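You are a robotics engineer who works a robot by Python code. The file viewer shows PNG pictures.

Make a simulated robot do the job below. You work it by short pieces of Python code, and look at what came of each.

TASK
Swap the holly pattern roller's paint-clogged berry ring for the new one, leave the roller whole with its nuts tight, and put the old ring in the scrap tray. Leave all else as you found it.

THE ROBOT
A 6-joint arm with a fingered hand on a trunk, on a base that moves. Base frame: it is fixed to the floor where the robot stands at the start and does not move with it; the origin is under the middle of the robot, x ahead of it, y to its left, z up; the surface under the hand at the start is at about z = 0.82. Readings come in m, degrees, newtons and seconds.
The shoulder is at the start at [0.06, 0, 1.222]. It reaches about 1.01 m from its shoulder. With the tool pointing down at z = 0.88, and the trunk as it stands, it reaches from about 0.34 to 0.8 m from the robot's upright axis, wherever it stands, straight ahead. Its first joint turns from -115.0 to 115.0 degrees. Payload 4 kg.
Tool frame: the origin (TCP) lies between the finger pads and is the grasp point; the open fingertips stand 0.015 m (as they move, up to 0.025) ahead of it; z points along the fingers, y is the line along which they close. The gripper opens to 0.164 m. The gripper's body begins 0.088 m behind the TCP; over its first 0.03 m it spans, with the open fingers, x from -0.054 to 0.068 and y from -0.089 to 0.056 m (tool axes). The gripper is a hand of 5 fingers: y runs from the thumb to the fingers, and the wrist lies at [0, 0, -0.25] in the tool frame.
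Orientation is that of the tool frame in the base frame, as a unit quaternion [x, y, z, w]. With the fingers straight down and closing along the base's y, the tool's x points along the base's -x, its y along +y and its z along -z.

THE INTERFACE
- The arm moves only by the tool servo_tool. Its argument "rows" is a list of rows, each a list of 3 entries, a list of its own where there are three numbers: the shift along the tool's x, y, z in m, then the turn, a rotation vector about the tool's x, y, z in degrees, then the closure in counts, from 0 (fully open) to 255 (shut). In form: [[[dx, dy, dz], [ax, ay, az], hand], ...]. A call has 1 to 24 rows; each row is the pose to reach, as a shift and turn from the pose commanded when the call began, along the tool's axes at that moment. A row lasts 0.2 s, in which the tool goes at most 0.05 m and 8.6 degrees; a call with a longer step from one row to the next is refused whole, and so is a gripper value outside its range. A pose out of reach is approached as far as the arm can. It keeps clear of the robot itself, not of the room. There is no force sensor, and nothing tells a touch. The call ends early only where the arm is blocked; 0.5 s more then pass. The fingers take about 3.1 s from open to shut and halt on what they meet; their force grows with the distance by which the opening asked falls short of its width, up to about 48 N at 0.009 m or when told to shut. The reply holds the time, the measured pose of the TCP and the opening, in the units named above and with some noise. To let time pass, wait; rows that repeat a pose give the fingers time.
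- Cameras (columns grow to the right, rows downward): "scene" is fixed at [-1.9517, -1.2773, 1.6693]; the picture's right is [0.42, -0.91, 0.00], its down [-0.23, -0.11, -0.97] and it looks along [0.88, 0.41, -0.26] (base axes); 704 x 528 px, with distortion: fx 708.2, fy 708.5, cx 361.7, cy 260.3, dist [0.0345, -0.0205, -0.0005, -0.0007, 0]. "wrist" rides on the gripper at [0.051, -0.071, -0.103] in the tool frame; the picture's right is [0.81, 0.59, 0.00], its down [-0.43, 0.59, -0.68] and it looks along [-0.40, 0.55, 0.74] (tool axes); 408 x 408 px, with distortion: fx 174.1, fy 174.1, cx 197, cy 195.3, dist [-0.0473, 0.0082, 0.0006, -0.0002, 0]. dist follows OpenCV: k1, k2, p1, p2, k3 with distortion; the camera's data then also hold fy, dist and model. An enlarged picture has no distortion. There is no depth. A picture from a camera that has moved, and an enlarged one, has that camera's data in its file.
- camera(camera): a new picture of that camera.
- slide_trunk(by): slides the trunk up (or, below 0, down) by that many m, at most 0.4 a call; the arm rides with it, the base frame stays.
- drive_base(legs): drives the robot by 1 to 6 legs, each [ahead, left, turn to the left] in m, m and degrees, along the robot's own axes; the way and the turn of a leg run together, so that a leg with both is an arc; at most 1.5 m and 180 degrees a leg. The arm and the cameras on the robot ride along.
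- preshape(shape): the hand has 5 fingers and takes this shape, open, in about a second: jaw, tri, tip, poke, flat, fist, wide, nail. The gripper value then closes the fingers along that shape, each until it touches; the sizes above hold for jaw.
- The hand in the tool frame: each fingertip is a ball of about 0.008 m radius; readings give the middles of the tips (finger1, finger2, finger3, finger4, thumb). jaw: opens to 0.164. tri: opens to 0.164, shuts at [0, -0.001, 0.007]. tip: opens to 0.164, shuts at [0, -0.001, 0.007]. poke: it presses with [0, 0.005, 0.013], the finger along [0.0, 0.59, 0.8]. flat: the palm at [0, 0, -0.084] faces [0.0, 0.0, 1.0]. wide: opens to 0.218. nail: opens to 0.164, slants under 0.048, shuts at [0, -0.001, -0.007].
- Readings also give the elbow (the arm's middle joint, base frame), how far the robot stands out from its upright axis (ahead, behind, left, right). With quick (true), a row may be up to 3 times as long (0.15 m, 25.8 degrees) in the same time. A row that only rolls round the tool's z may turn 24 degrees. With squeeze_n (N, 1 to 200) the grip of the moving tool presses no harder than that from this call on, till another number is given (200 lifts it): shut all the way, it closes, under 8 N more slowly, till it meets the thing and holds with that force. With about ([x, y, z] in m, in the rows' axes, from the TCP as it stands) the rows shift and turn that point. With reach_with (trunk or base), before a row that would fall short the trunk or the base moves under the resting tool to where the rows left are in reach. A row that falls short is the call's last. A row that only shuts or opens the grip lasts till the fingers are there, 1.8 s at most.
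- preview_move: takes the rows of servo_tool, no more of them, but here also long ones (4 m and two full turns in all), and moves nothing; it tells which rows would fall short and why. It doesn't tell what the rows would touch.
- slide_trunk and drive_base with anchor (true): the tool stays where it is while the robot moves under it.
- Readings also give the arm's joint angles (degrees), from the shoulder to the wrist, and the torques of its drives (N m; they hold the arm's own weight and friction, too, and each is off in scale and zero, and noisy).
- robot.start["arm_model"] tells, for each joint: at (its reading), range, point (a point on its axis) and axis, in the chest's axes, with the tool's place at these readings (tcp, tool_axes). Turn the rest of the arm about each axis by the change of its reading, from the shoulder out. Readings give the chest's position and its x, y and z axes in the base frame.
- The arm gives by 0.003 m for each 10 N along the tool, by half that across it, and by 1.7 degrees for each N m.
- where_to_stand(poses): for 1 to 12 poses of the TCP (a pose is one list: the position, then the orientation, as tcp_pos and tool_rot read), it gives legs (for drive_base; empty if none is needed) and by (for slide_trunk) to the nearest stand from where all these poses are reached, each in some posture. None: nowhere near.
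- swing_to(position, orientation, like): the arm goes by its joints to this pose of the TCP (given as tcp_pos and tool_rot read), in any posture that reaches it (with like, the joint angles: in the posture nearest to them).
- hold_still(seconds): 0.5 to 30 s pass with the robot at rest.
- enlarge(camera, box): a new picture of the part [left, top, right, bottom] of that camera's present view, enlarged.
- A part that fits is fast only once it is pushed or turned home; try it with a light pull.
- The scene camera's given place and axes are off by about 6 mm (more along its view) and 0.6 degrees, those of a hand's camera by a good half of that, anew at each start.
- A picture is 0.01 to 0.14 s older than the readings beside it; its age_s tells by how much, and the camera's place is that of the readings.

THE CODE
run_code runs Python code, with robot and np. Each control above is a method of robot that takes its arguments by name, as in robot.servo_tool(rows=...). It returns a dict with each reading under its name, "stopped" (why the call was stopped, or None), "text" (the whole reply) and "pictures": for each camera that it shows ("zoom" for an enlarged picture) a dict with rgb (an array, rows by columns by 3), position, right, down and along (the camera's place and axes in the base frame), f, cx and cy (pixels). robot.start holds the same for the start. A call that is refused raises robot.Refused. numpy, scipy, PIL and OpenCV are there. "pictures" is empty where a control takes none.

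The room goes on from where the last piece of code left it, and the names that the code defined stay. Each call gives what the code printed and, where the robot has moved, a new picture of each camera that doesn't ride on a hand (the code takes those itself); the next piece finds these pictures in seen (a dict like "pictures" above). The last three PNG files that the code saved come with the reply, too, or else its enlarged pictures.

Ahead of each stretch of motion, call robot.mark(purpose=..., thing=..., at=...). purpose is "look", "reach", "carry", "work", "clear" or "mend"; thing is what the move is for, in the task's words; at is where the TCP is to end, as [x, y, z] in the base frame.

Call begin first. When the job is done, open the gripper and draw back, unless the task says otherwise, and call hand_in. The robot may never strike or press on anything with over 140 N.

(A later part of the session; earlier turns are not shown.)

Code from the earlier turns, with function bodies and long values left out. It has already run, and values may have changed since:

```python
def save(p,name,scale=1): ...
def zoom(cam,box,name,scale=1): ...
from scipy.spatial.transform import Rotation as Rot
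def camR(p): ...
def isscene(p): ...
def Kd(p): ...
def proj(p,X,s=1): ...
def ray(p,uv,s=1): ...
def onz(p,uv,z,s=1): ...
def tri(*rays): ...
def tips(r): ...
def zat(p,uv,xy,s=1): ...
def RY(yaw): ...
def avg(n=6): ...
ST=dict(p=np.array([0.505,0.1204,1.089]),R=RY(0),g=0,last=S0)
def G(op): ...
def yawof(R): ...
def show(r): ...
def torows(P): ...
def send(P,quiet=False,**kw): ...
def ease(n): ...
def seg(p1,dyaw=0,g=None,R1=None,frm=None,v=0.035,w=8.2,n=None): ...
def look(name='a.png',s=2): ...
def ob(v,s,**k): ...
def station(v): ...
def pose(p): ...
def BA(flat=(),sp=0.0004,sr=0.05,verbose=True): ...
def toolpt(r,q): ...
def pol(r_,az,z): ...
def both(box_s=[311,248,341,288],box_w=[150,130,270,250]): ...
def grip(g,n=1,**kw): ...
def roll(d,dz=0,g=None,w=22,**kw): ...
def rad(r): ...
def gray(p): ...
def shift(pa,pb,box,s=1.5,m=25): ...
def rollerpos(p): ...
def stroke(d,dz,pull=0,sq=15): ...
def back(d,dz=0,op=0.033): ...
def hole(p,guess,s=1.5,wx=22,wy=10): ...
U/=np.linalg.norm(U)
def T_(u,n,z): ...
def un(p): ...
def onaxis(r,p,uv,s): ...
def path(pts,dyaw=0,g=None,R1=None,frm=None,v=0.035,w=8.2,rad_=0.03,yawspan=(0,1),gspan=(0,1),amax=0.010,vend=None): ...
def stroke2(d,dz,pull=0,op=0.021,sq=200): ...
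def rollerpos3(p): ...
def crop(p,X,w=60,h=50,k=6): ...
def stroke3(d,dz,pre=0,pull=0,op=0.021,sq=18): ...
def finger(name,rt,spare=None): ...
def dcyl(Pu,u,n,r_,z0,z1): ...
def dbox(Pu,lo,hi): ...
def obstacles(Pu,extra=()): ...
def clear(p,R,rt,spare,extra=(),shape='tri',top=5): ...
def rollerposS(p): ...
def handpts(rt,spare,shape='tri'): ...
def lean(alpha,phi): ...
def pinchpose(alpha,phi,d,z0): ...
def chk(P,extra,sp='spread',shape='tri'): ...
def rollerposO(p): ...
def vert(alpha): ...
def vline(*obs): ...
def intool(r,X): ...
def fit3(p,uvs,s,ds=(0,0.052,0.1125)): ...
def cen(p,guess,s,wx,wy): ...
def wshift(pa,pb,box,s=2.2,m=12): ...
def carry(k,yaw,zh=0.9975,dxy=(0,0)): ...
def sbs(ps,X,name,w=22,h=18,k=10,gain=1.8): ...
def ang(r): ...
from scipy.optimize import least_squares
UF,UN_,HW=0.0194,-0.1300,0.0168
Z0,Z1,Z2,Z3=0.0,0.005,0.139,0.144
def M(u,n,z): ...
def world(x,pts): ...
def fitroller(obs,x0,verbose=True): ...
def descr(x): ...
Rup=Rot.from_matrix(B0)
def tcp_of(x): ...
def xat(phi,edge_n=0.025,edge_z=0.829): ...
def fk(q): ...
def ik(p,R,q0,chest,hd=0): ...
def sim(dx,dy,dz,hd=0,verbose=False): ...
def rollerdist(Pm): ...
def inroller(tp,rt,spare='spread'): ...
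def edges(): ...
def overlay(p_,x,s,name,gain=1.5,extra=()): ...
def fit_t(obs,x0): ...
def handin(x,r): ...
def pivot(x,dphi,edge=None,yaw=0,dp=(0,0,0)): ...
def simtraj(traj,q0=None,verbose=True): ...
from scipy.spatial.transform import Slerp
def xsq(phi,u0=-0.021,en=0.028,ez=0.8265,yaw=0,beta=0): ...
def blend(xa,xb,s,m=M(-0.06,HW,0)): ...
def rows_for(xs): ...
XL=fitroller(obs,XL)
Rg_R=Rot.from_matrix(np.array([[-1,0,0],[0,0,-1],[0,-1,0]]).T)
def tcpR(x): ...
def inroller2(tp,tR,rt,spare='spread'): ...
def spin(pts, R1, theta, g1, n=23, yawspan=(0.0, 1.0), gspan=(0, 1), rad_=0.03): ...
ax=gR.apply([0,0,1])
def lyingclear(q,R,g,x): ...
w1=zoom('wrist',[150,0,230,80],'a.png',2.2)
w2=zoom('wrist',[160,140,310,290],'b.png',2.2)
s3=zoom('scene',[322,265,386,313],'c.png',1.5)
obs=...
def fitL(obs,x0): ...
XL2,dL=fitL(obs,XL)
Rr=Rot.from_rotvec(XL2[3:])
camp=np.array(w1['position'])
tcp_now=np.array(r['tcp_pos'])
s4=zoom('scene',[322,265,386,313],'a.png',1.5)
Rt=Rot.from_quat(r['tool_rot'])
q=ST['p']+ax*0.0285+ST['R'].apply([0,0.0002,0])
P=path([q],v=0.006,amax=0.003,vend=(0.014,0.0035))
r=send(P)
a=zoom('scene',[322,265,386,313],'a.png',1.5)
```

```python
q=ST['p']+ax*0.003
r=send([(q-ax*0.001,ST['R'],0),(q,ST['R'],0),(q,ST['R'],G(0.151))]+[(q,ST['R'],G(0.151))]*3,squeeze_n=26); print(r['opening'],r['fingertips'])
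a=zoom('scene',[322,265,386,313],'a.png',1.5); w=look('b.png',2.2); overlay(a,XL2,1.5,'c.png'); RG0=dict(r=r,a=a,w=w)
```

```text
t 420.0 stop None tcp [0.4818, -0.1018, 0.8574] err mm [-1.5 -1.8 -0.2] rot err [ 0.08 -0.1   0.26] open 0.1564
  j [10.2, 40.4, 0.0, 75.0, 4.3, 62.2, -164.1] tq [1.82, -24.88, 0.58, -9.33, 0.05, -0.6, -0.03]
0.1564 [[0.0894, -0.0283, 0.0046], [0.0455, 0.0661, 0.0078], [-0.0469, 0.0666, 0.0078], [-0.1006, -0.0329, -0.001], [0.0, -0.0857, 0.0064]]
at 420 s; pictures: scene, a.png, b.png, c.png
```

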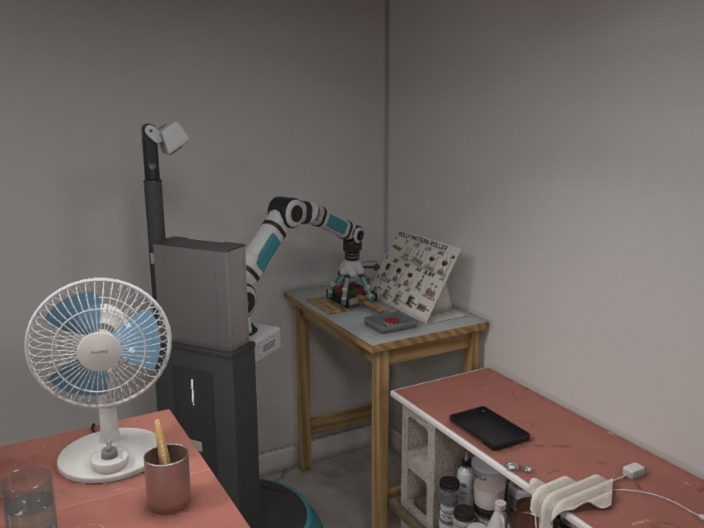

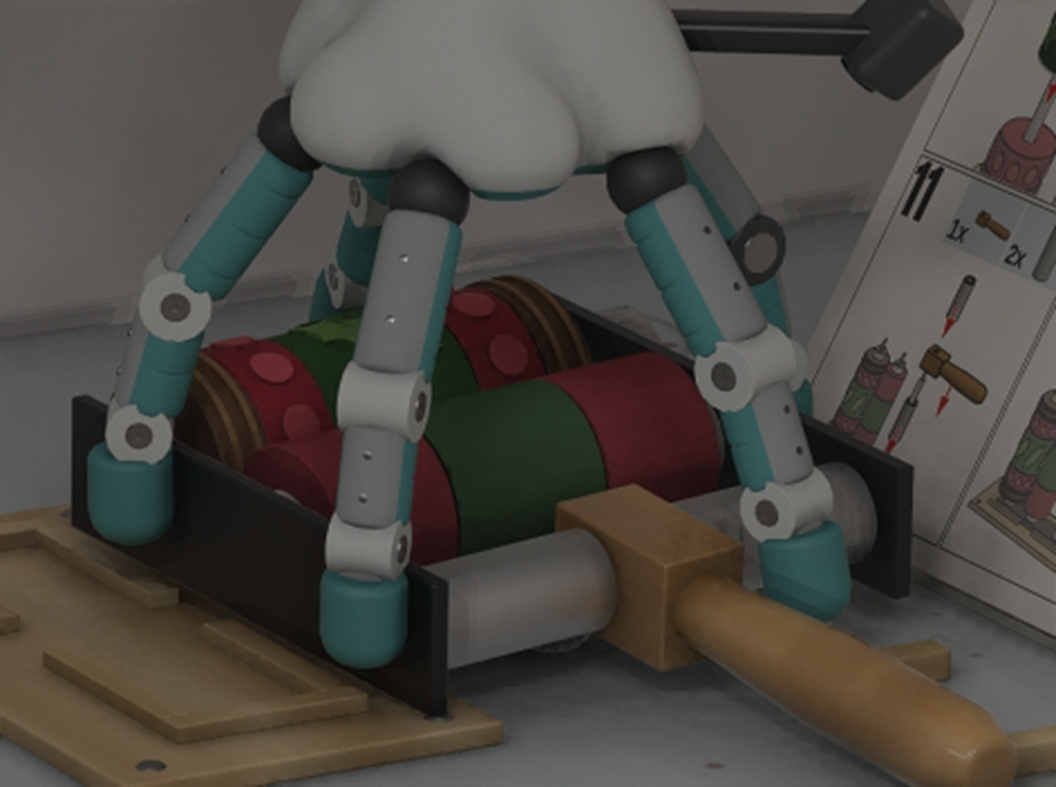

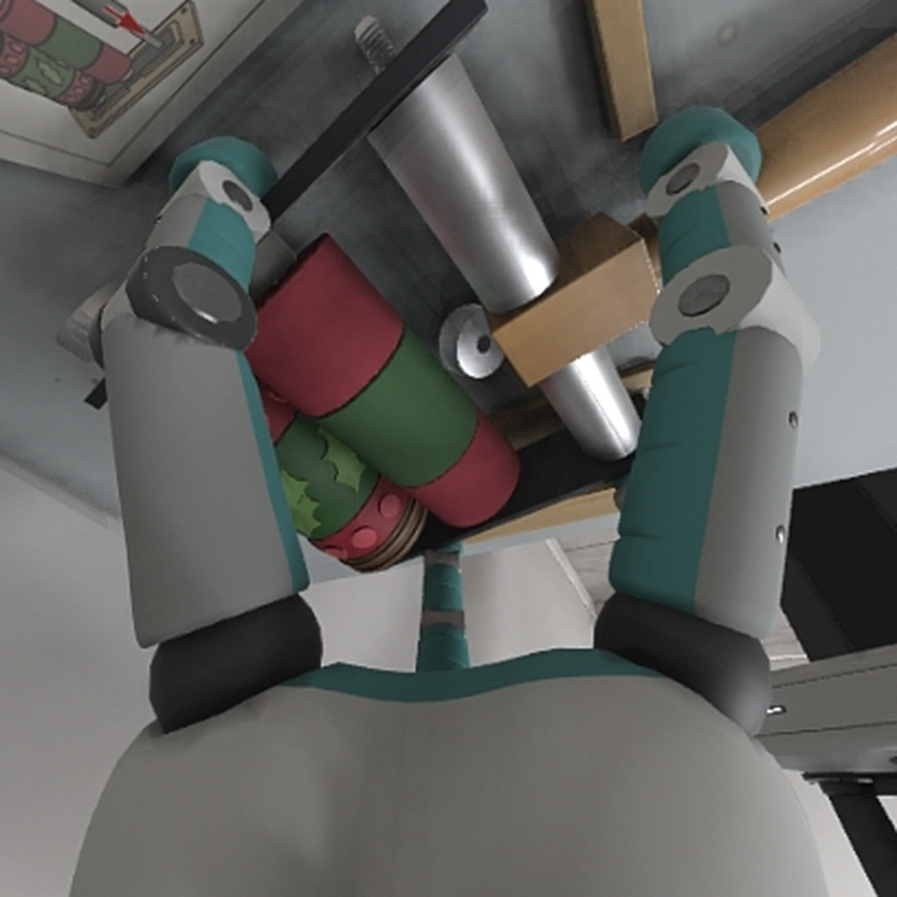

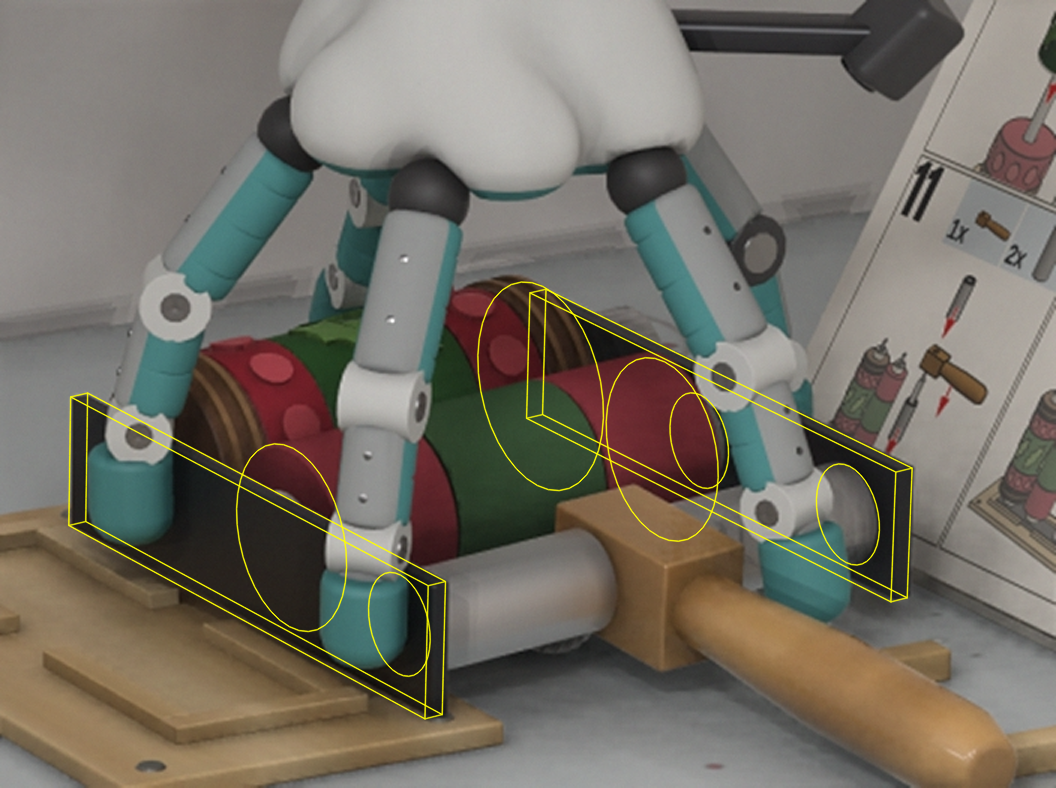

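```python
q=ST['p'].copy()
r=send([(q+[0,0,dz],ST['R'],ST['g']) for dz in (0.001,0.003,0.006,0.009,0.012,0.015,0.017)]); print(r['opening'],r['fingertips'])
a=zoom('scene',[322,265,386,313],'a.png',1.5); w=look('b.png',2.2); RG1=dict(r=r,a=a,w=w)
Xg=XL2.copy(); Xg[:3]+=[0.0004,-0.0003,0.0005+0.015]; overlay(a,Xg,1.5,'c.png')
```

```text
t 421.9 stop None tcp [0.4826, -0.1033, 0.8712] err mm [-0.7 -3.3 -3.4] rot err [-0.15  0.3   0.11] open 0.152
  j [10.1, 39.7, 0.0, 73.8, 3.9, 64.4, -163.6] tq [1.26, -28.78, 0.76, -11.34, 0.29, -0.56, -0.16]
0.152 [[0.0999, -0.0325, -0.0012], [0.0409, 0.0672, 0.0078], [-0.0396, 0.0683, 0.0077], [-0.1024, -0.0327, -0.0018], [0.0001, -0.0836, 0.0069]]
at 422 s; pictures: scene, a.png, b.png, c.png
```

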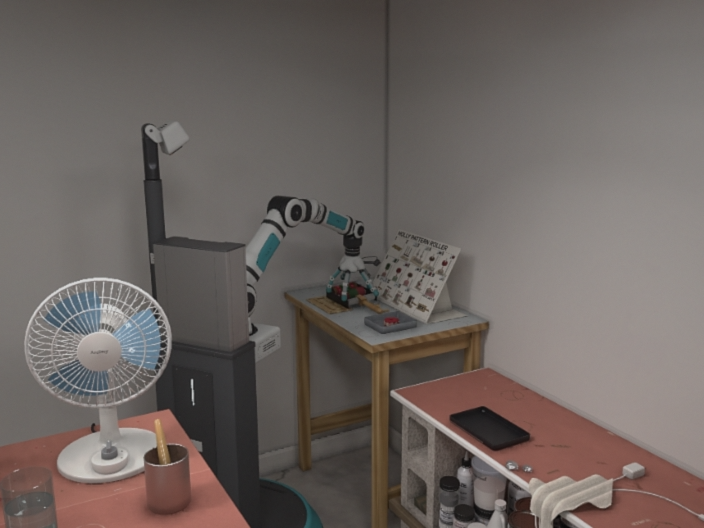

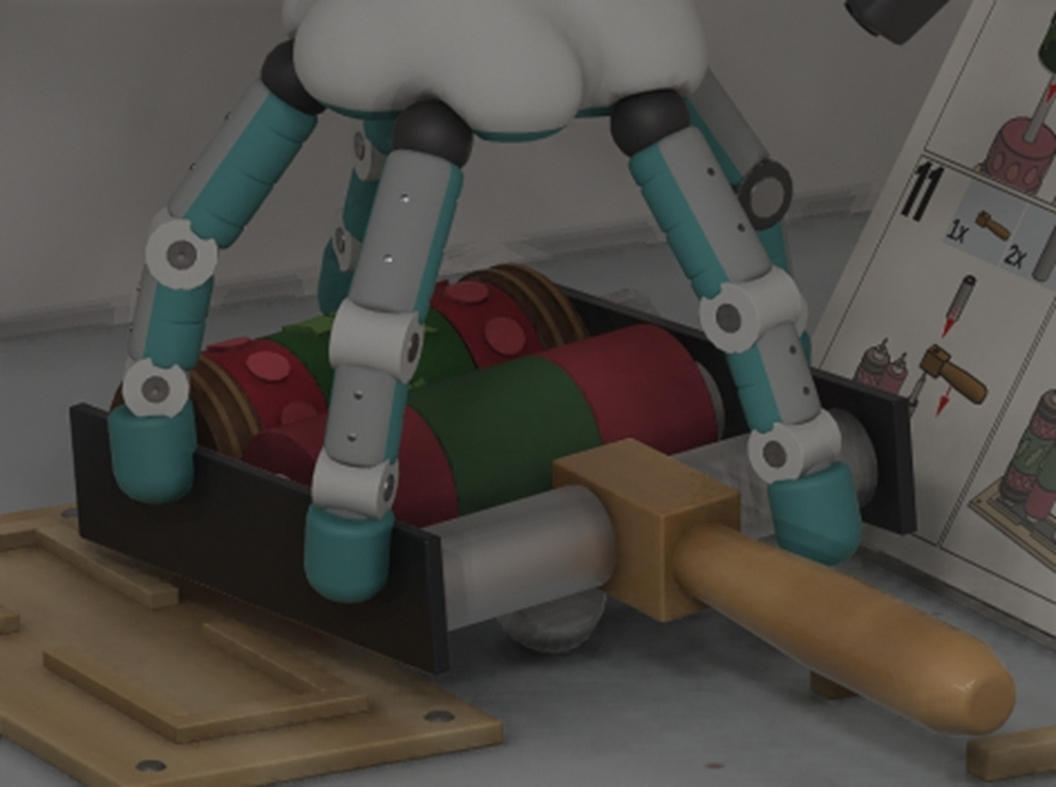

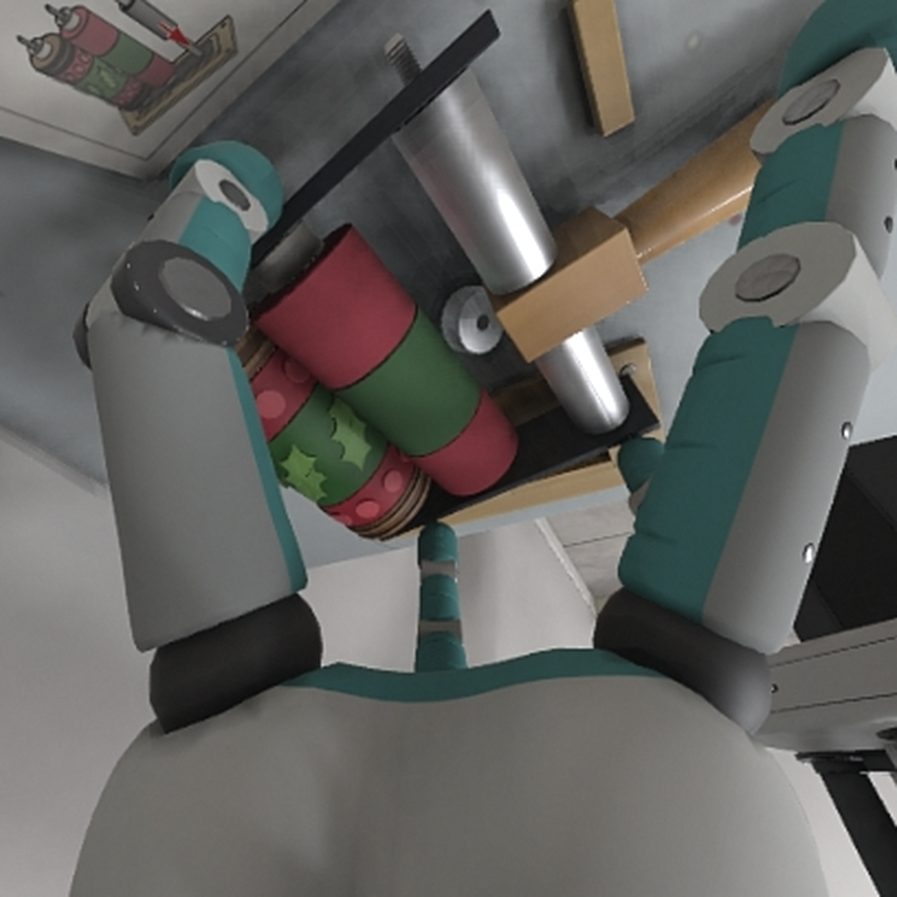

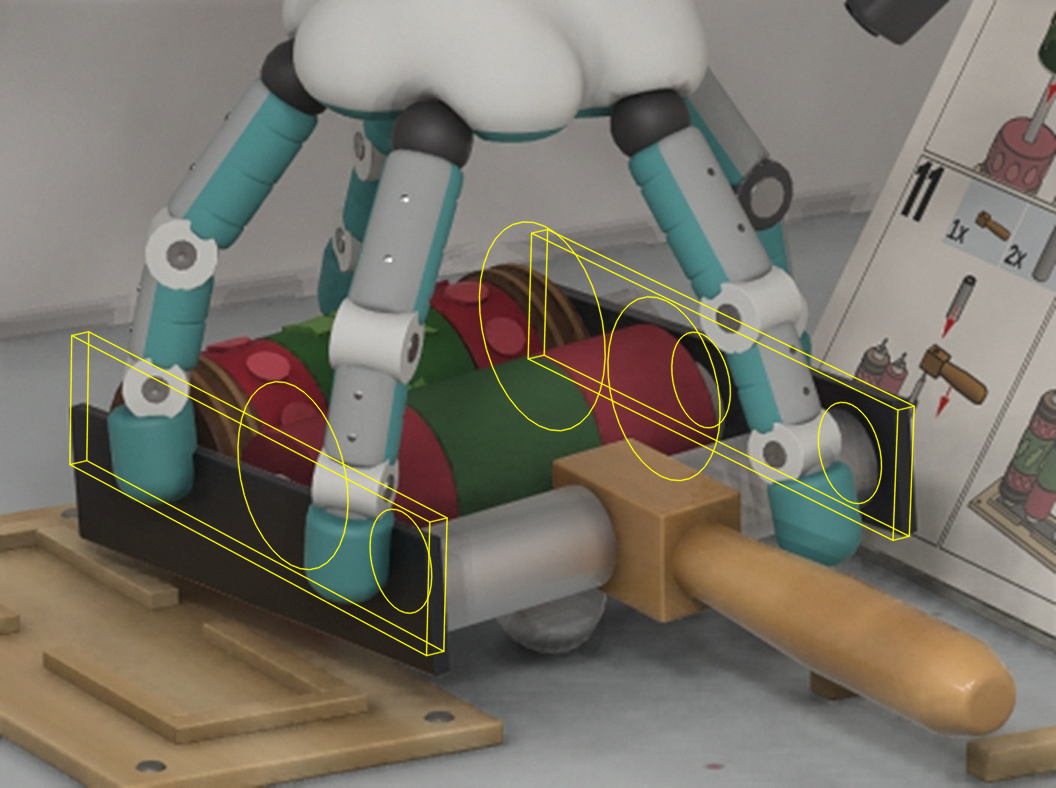

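```python
a2=zoom('scene',[322,265,386,313],'a.png',1.5); w2=zoom('wrist',[160,140,310,290],'b.png',2.2); w1=zoom('wrist',[160,0,240,80],'c.png',2.2)
print(shift(a,a2,(400,520,470,690)),shift(a,a2,(60,390,110,550)),shift(a,a2,(870,380,930,540)))
```

```text
[-1.72 -9.32  0.88] [-1.08  0.01  0.8 ] [ 9.04 -7.58  0.58]
at 422 s; pictures: a.png, b.png, c.png
```

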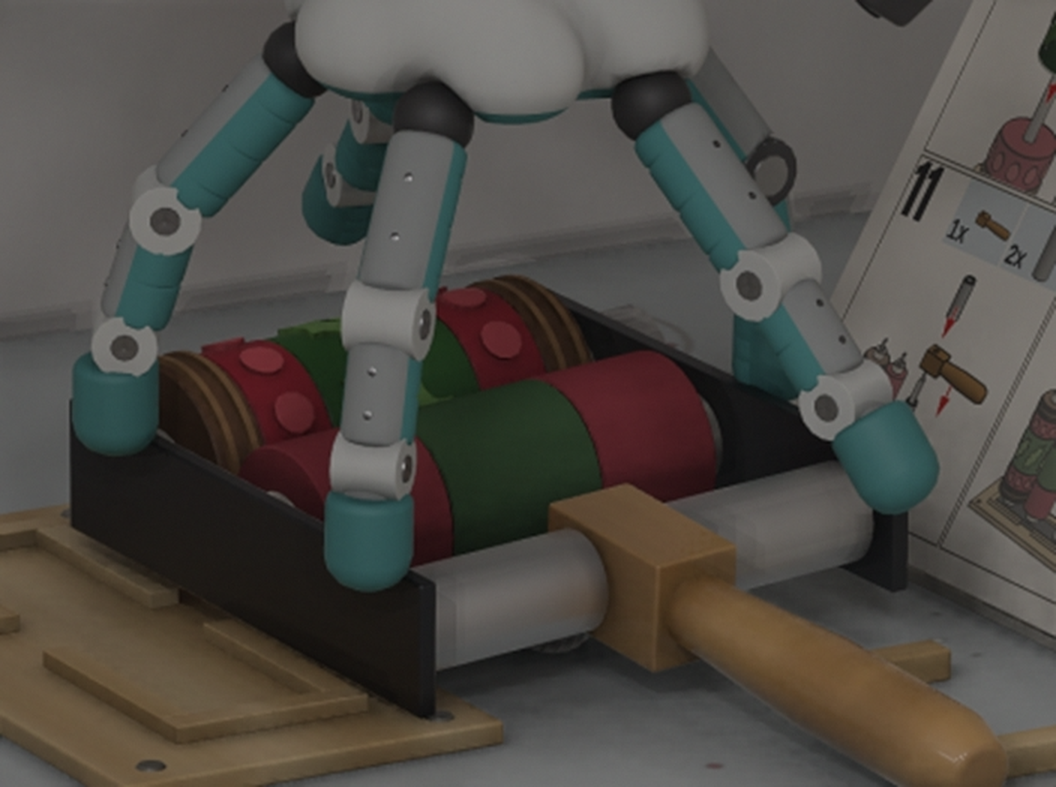

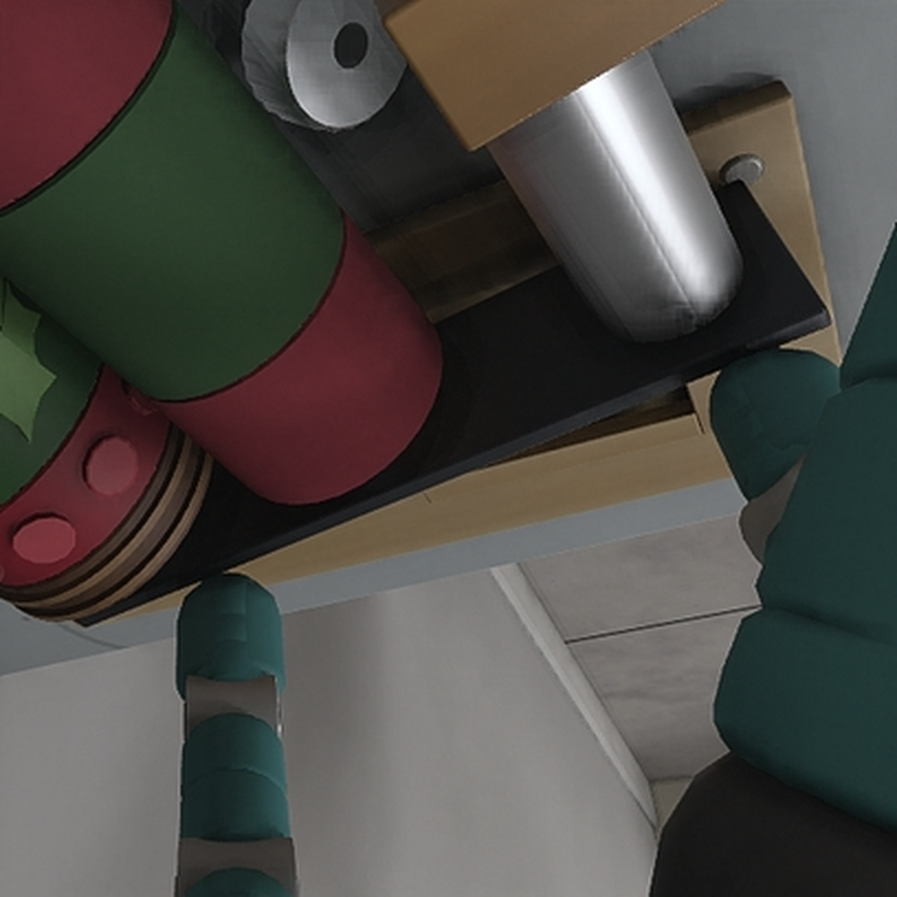

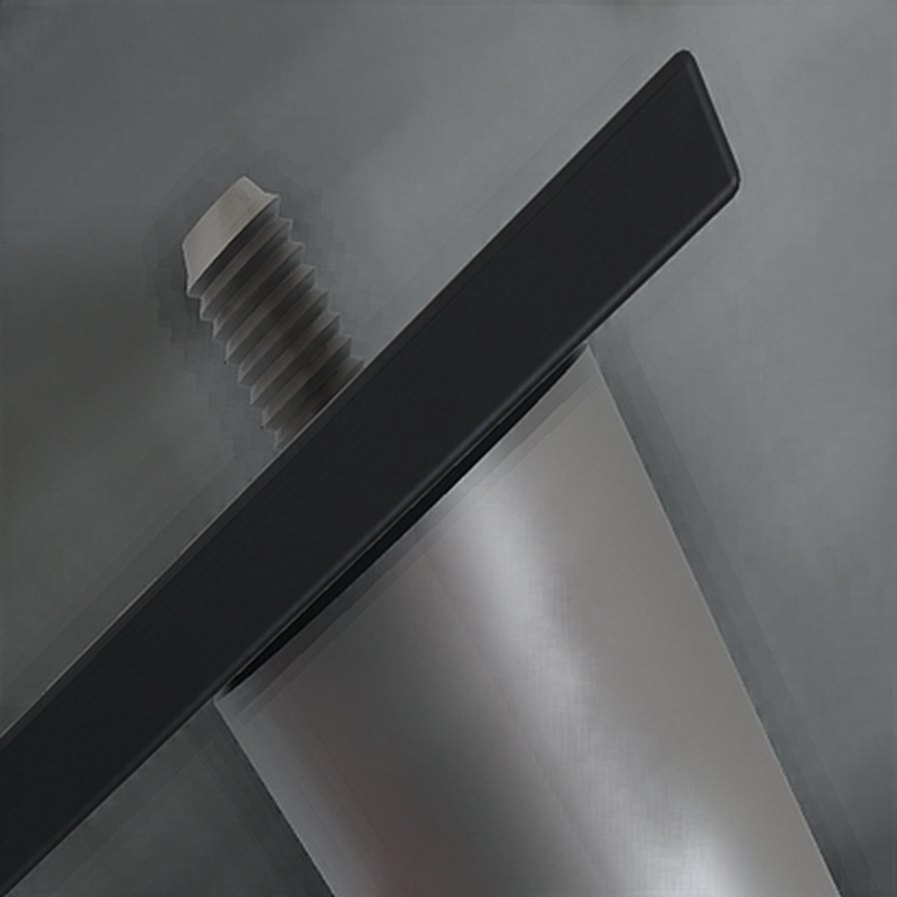

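```python
r=send([(ST['p']+[0,0,0.002],ST['R'],ST['g']),(ST['p']+[0,0,0.002],ST['R'],0)]); print(r['opening'],r['fingertips'])
s3=zoom('scene',[322,265,386,313],'a.png',1.5); w2=zoom('wrist',[160,140,310,290],'b.png',2.2); w1=zoom('wrist',[160,0,240,80],'c.png',2.2)
```

```text
t 423.3 stop None tcp [0.4825, -0.1013, 0.8772] err mm [-0.8 -1.3  0.6] rot err [-0.03  0.11 -0.05] open 0.1641
  j [10.2, 39.5, 0.0, 73.5, 4.0, 64.8, -163.7] tq [0.79, -24.76, 0.87, -8.34, 0.29, -0.23, -0.11]
0.1641 [[0.1141, -0.0367, -0.0112], [0.0526, 0.0725, 0.0077], [-0.0535, 0.0725, 0.0066], [-0.1122, -0.0374, -0.0096], [-0.0002, -0.0899, 0.0075]]
at 423 s; pictures: scene, a.png, b.png, c.png
```

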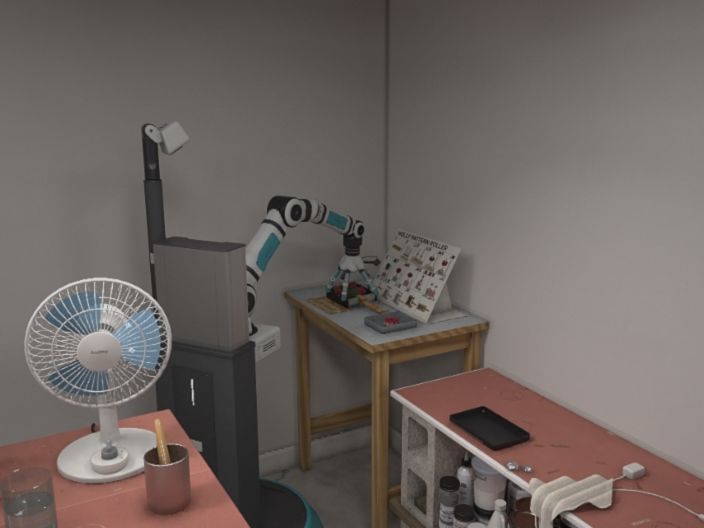

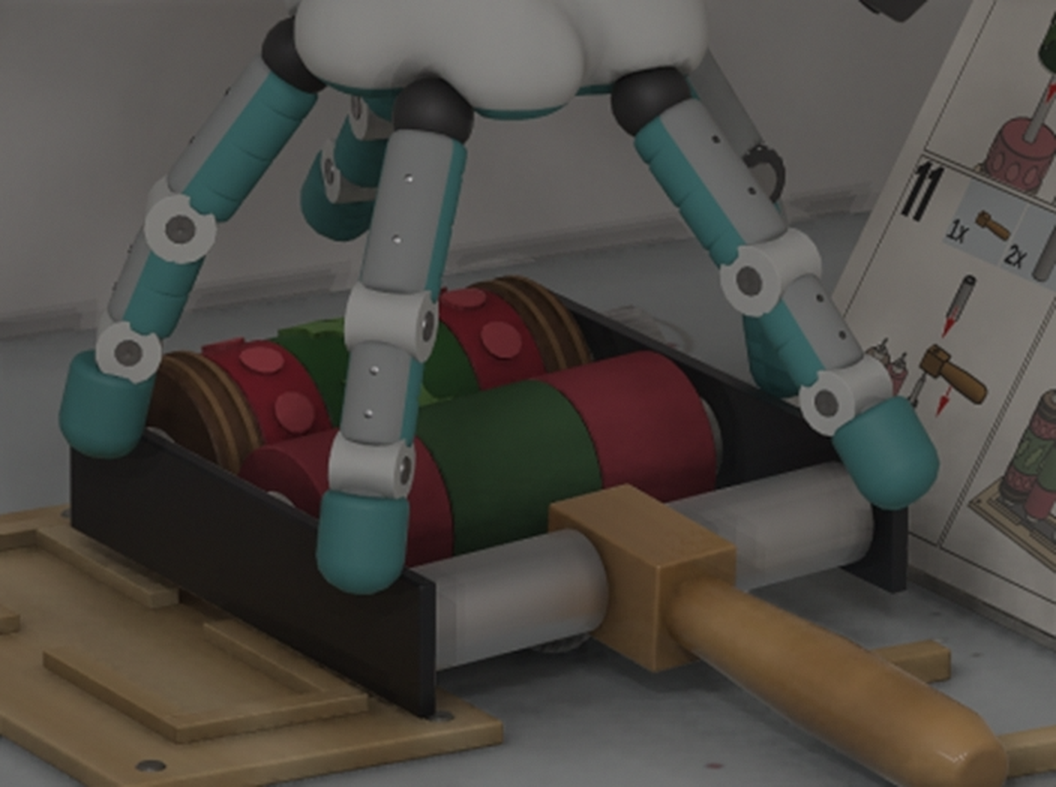

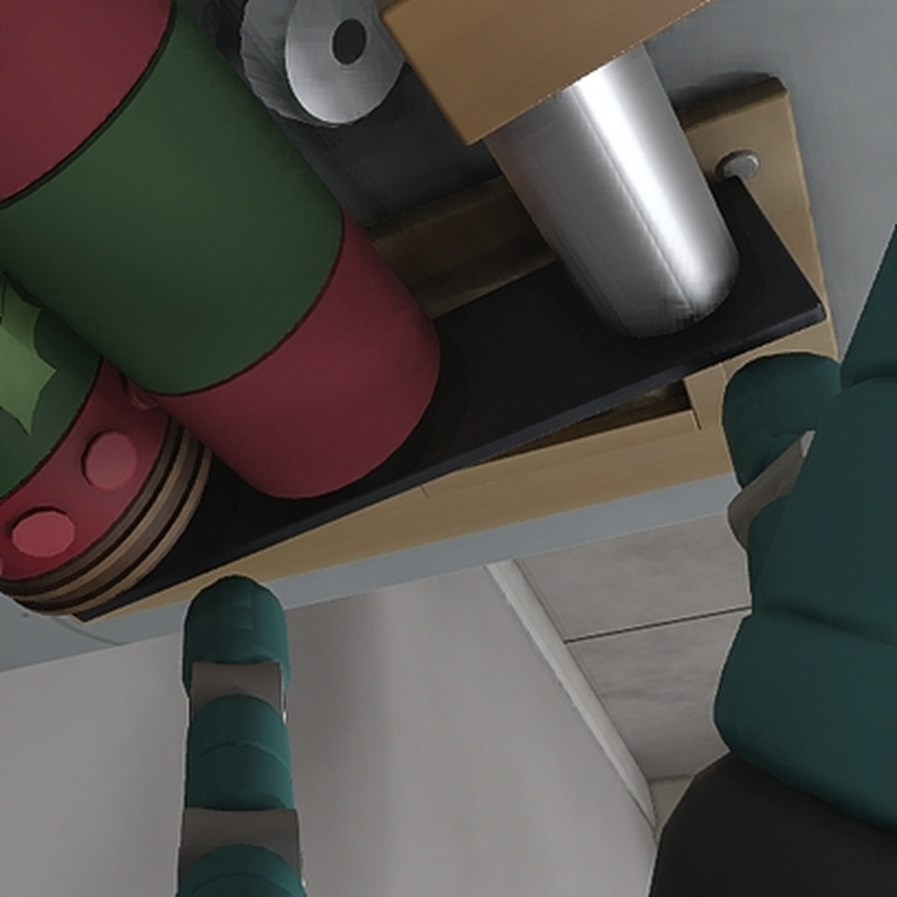

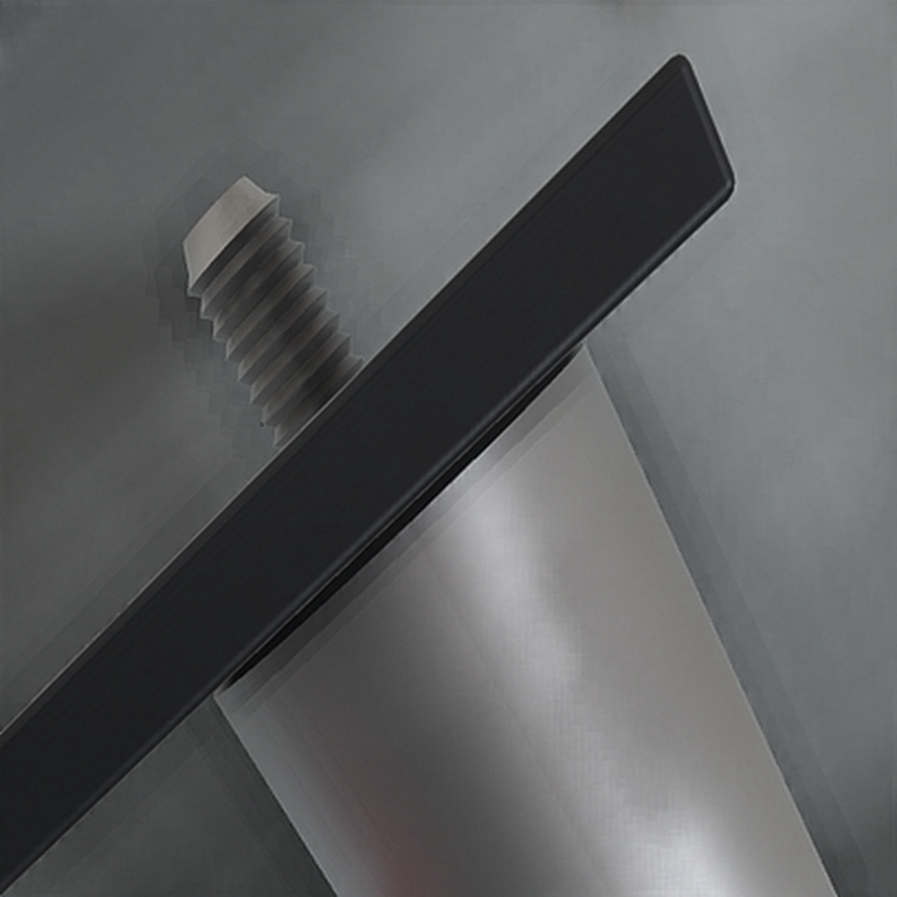

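```python
obs=[(s3,1.5,(UN_,-HW,Z0),(420,584)),(s3,1.5,(UN_,-HW,Z1),(436,581)),(s3,1.5,(UN_,HW,Z0),(419,718)),(s3,1.5,(UF,HW,Z0),(70,525)),
 (s3,1.5,(UN_,HW,Z3),(907,587)),(s3,1.5,(UN_,HW,Z2),(892,591)),
 (w1,2.2,(UN_,-HW,Z3),(682,49)),(w1,2.2,(UN_,-HW,Z2),(738,187)),(w2,2.2,(UN_,-HW,Z0),(829,318)),(w2,2.2,(UN_,-HW,Z1),(820,304)),(w2,2.2,(UN_,HW,Z1),(738,176)),(w2,2.2,(UF,-HW,Z0),(84,623))]
XL=fitroller(obs,XL2); descr(XL)
Rg_p=M(-0.0675,-0.0085,0.0630)
gp,gR=tcpR(XL); Rr=Rot.from_rotvec(XL[3:]); Rt=Rot.from_quat(r['tool_rot'])
for nm,t in zip(['f1','f2','f3','f4','th'],r['fingertips']):
    X=np.array(r['tcp_pos'])+Rt.apply(t); print(nm,np.round(Rr.inv().apply(X-XL[:3])*[1,-1,1]*1000,1))
print(np.round((Rr.inv()*Rt*Rg_R.inv()).as_rotvec(degrees=True),2), np.round(Rt.inv().apply(gp-r['tcp_pos'])*1000,1), np.round(Rt.inv().apply(np.array(w1['position'])-r['tcp_pos']),4))
```

```text
res mm [-0.1  0.2  0.2 -0.2  0.1 -0.1  0.2  0.   0.1  0.  -0.2  0.1 -0.  -0.2  0.   0.2 -0.1  0.9  0.1 -0.  -0.4 -0.3  0.3  0. ]
u axis [ 0.9912 -0.1123  0.0701]
rod axis [0.1097 0.9931 0.0409]
bot far +n [ -3.4  15.7 836. ]
bot near +n [-151.4   32.5  825.6]
bot far -n [ -5.8  14.6 869.5]
bot near -n [-153.9   31.4  859.1]
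top far [ 11.2 158.1 858.7]
top near [-136.9  174.9  848.2]
f1 [-176.9  -37.7  103.4]
f2 [-116.5  -21.6   -6.9]
f3 [-10.4 -22.9  -8. ]
f4 [ 49.4 -36.5 101.6]
th [-62.  -17.9 154.9]
[1.43 0.63 0.09] [ 4.3  1.7 19.2] [ 0.0526 -0.071  -0.1035]
at 423 s; pictures: none, as the robot has not moved
```

```python
d=gp-np.array(r['tcp_pos']); q=ST['p']+d; Rc=gR*Rt.inv()*ST['R']; ax=gR.apply([0,0,1])
P=[(q-ax*dz,Rc,0) for dz in (0.0192,0.018,0.015,0.012,0.009,0.006,0.003,0.001,0)]
P[0]=((ST['p']+P[0][0])/2,Slerp([0,1],Rot.concatenate([ST['R'],Rc]))(0.5),0)
P+=[(q,Rc,G(0.149))]
r=send(P,squeeze_n=32); print(r['opening'],r['fingertips'])
a=zoom('scene',[322,265,386,313],'a.png',1.5); overlay(a,XL,1.5,'c.png'); w=look('b.png',2.2)
```

```text
t 427.2 stop None tcp [0.4796, -0.1046, 0.8566] err mm [-1.1 -2.7 -0.5] rot err [-0.13  0.26 -0.04] open 0.1478
  j [10.2, 39.3, 0.0, 76.8, 3.5, 60.4, -162.9] tq [0.28, -24.66, 0.77, -8.6, 0.19, -0.25, -0.04]
0.1478 [[0.1085, -0.0364, -0.0087], [0.0453, 0.0694, 0.0078], [-0.0452, 0.0705, 0.0069], [-0.1078, -0.0347, -0.0061], [0.0005, -0.085, 0.0065]]
at 427 s; pictures: scene, a.png, c.png, b.png
```

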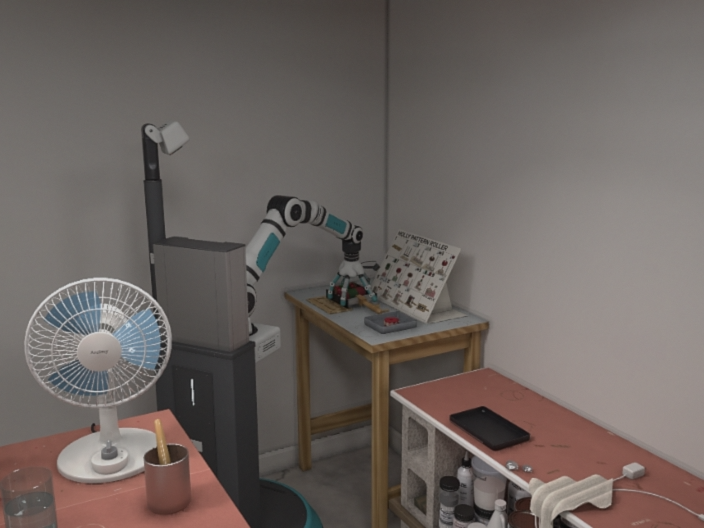

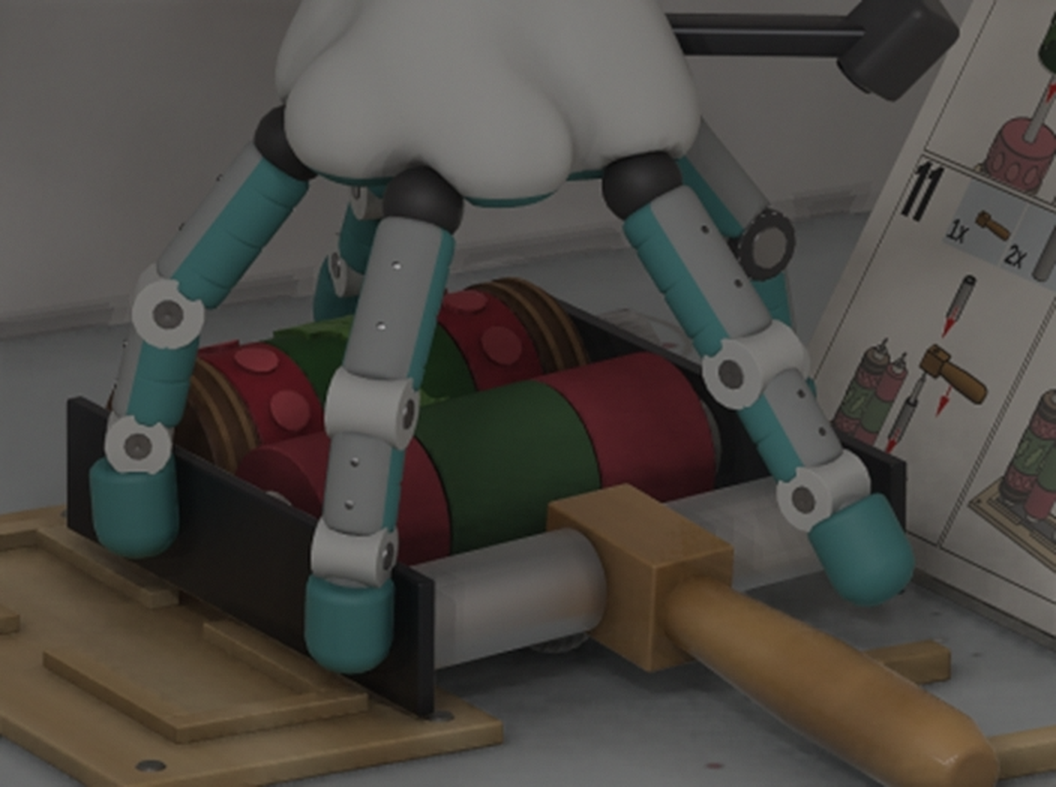

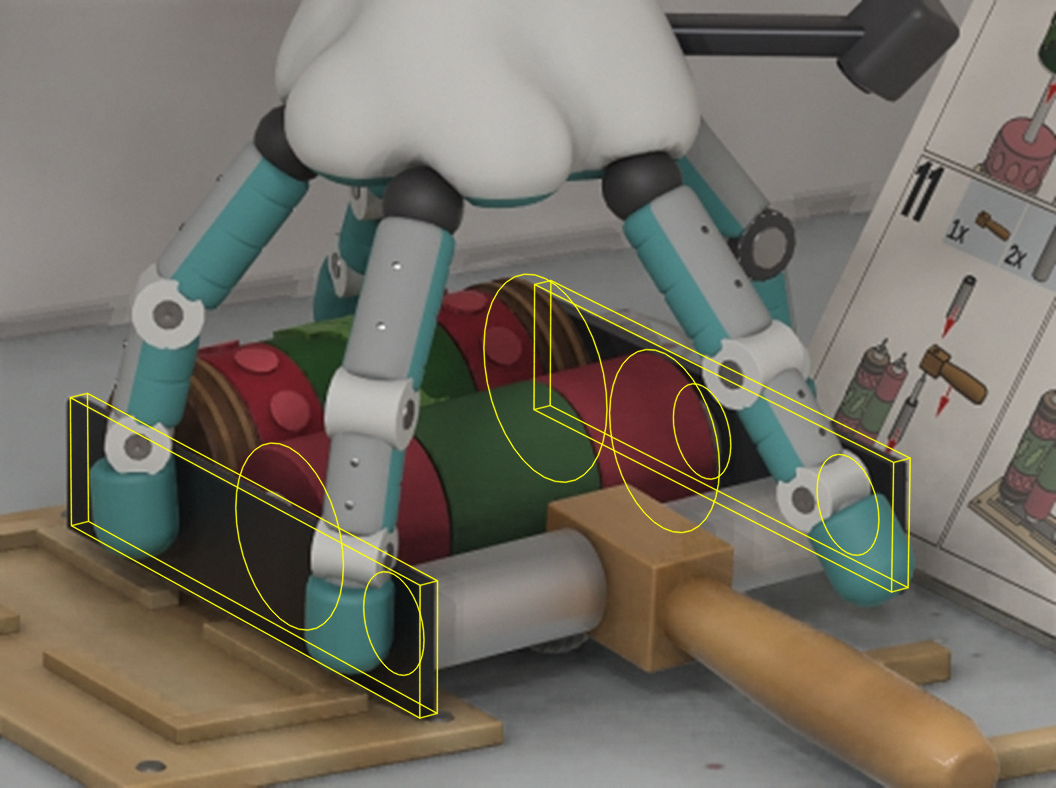

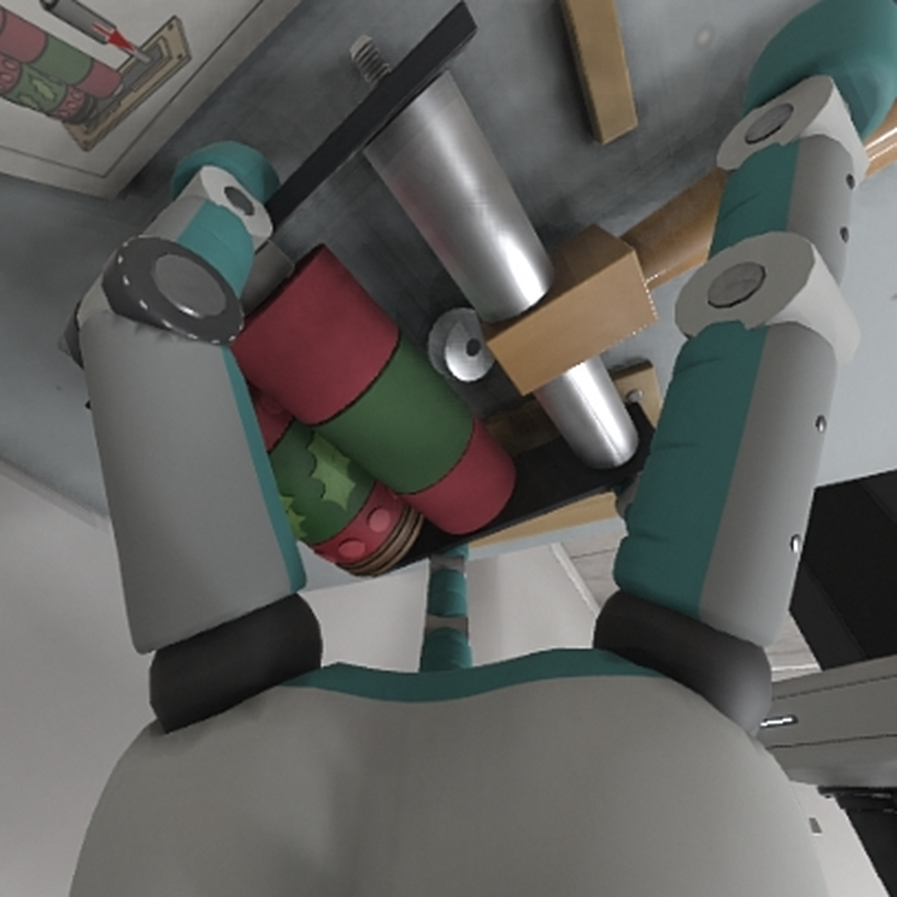

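```python
Rr=Rot.from_rotvec(XL[3:]); HP=Rr.inv().apply(ST['p']-XL[:3]); HR=Rr.inv()*ST['R']
def cmd(x,dz=0): R=Rot.from_rotvec(x[3:6]); return (x[:3]+R.apply(HP)+[0,0,dz],R*HR,ST['g'])
DISC=M(0,0.0265,0.023)
def xly(un_disc,yaw,roll_,elev):
    # lying pose: disc's lowest point at un_disc; yaw of rods toward +u; roll = rise of the u axis; elev = rise of the rods
    R=Rot.from_euler('z',yaw,degrees=True)*Rot.from_rotvec(U*np.radians(90-elev))*Rup*Rot.from_euler('z',roll_,degrees=True)
    return np.r_[T_(*un_disc)-R.apply(DISC),R.as_rotvec()]
d0=un(world(XL,DISC)[0]); print(np.round(d0*1000,1))
descr(xly(d0,6.35,4.0,2.3))
X1=xly(d0,6.35,-0.3,3.8); descr(X1)
P=[cmd(blend(XL,X1,s,DISC),0.0035*min(1,s*2.5)) for s in (0.08,0.2,0.35,0.5,0.65,0.8,0.93,1)]
r=send(P); print(r['opening'],r['fingertips'])
a=zoom('scene',[322,265,386,313],'a.png',1.5); overlay(a,X1,1.5,'c.png'); w=look('b.png',2.2)
```

```text
[-19.3  41.  826. ]
u axis [ 0.9911 -0.1131  0.0697]
rod axis [0.1105 0.9931 0.0401]
bot far +n [ -3.4  15.7 836. ]
bot near +n [-151.4   32.6  825.6]
bot far -n [ -5.8  14.6 869.5]
bot near -n [-153.9   31.5  859.1]
top far [ 11.3 158.1 858.6]
top near [-136.8  175.   848.2]
u axis [ 0.9939 -0.1103 -0.0052]
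rod axis [0.1104 0.9917 0.0663]
bot far +n [ -2.6  15.4 834. ]
bot near +n [-151.1   31.9  834.8]
bot far -n [ -2.7  13.2 867.5]
bot near -n [-151.2   29.7  868.3]
top far [ 13.2 157.1 860.3]
top near [-135.2  173.6  861.1]
t 429.3 stop None tcp [0.4785, -0.1014, 0.8675] err mm [-2.4 -2.1  0.9] rot err [0.27 0.48 0.25] open 0.1504
  j [8.2, 38.7, 0.0, 76.4, -1.6, 61.8, -158.8] tq [0.37, -26.12, 0.67, -9.84, 0.24, -0.01, -0.12]
0.1504 [[0.1118, -0.0361, -0.0101], [0.0481, 0.067, 0.0056], [-0.0483, 0.0686, 0.006], [-0.1099, -0.0356, -0.008], [0.0005, -0.085, 0.0065]]
at 429 s; pictures: scene, a.png, c.png, b.png
```

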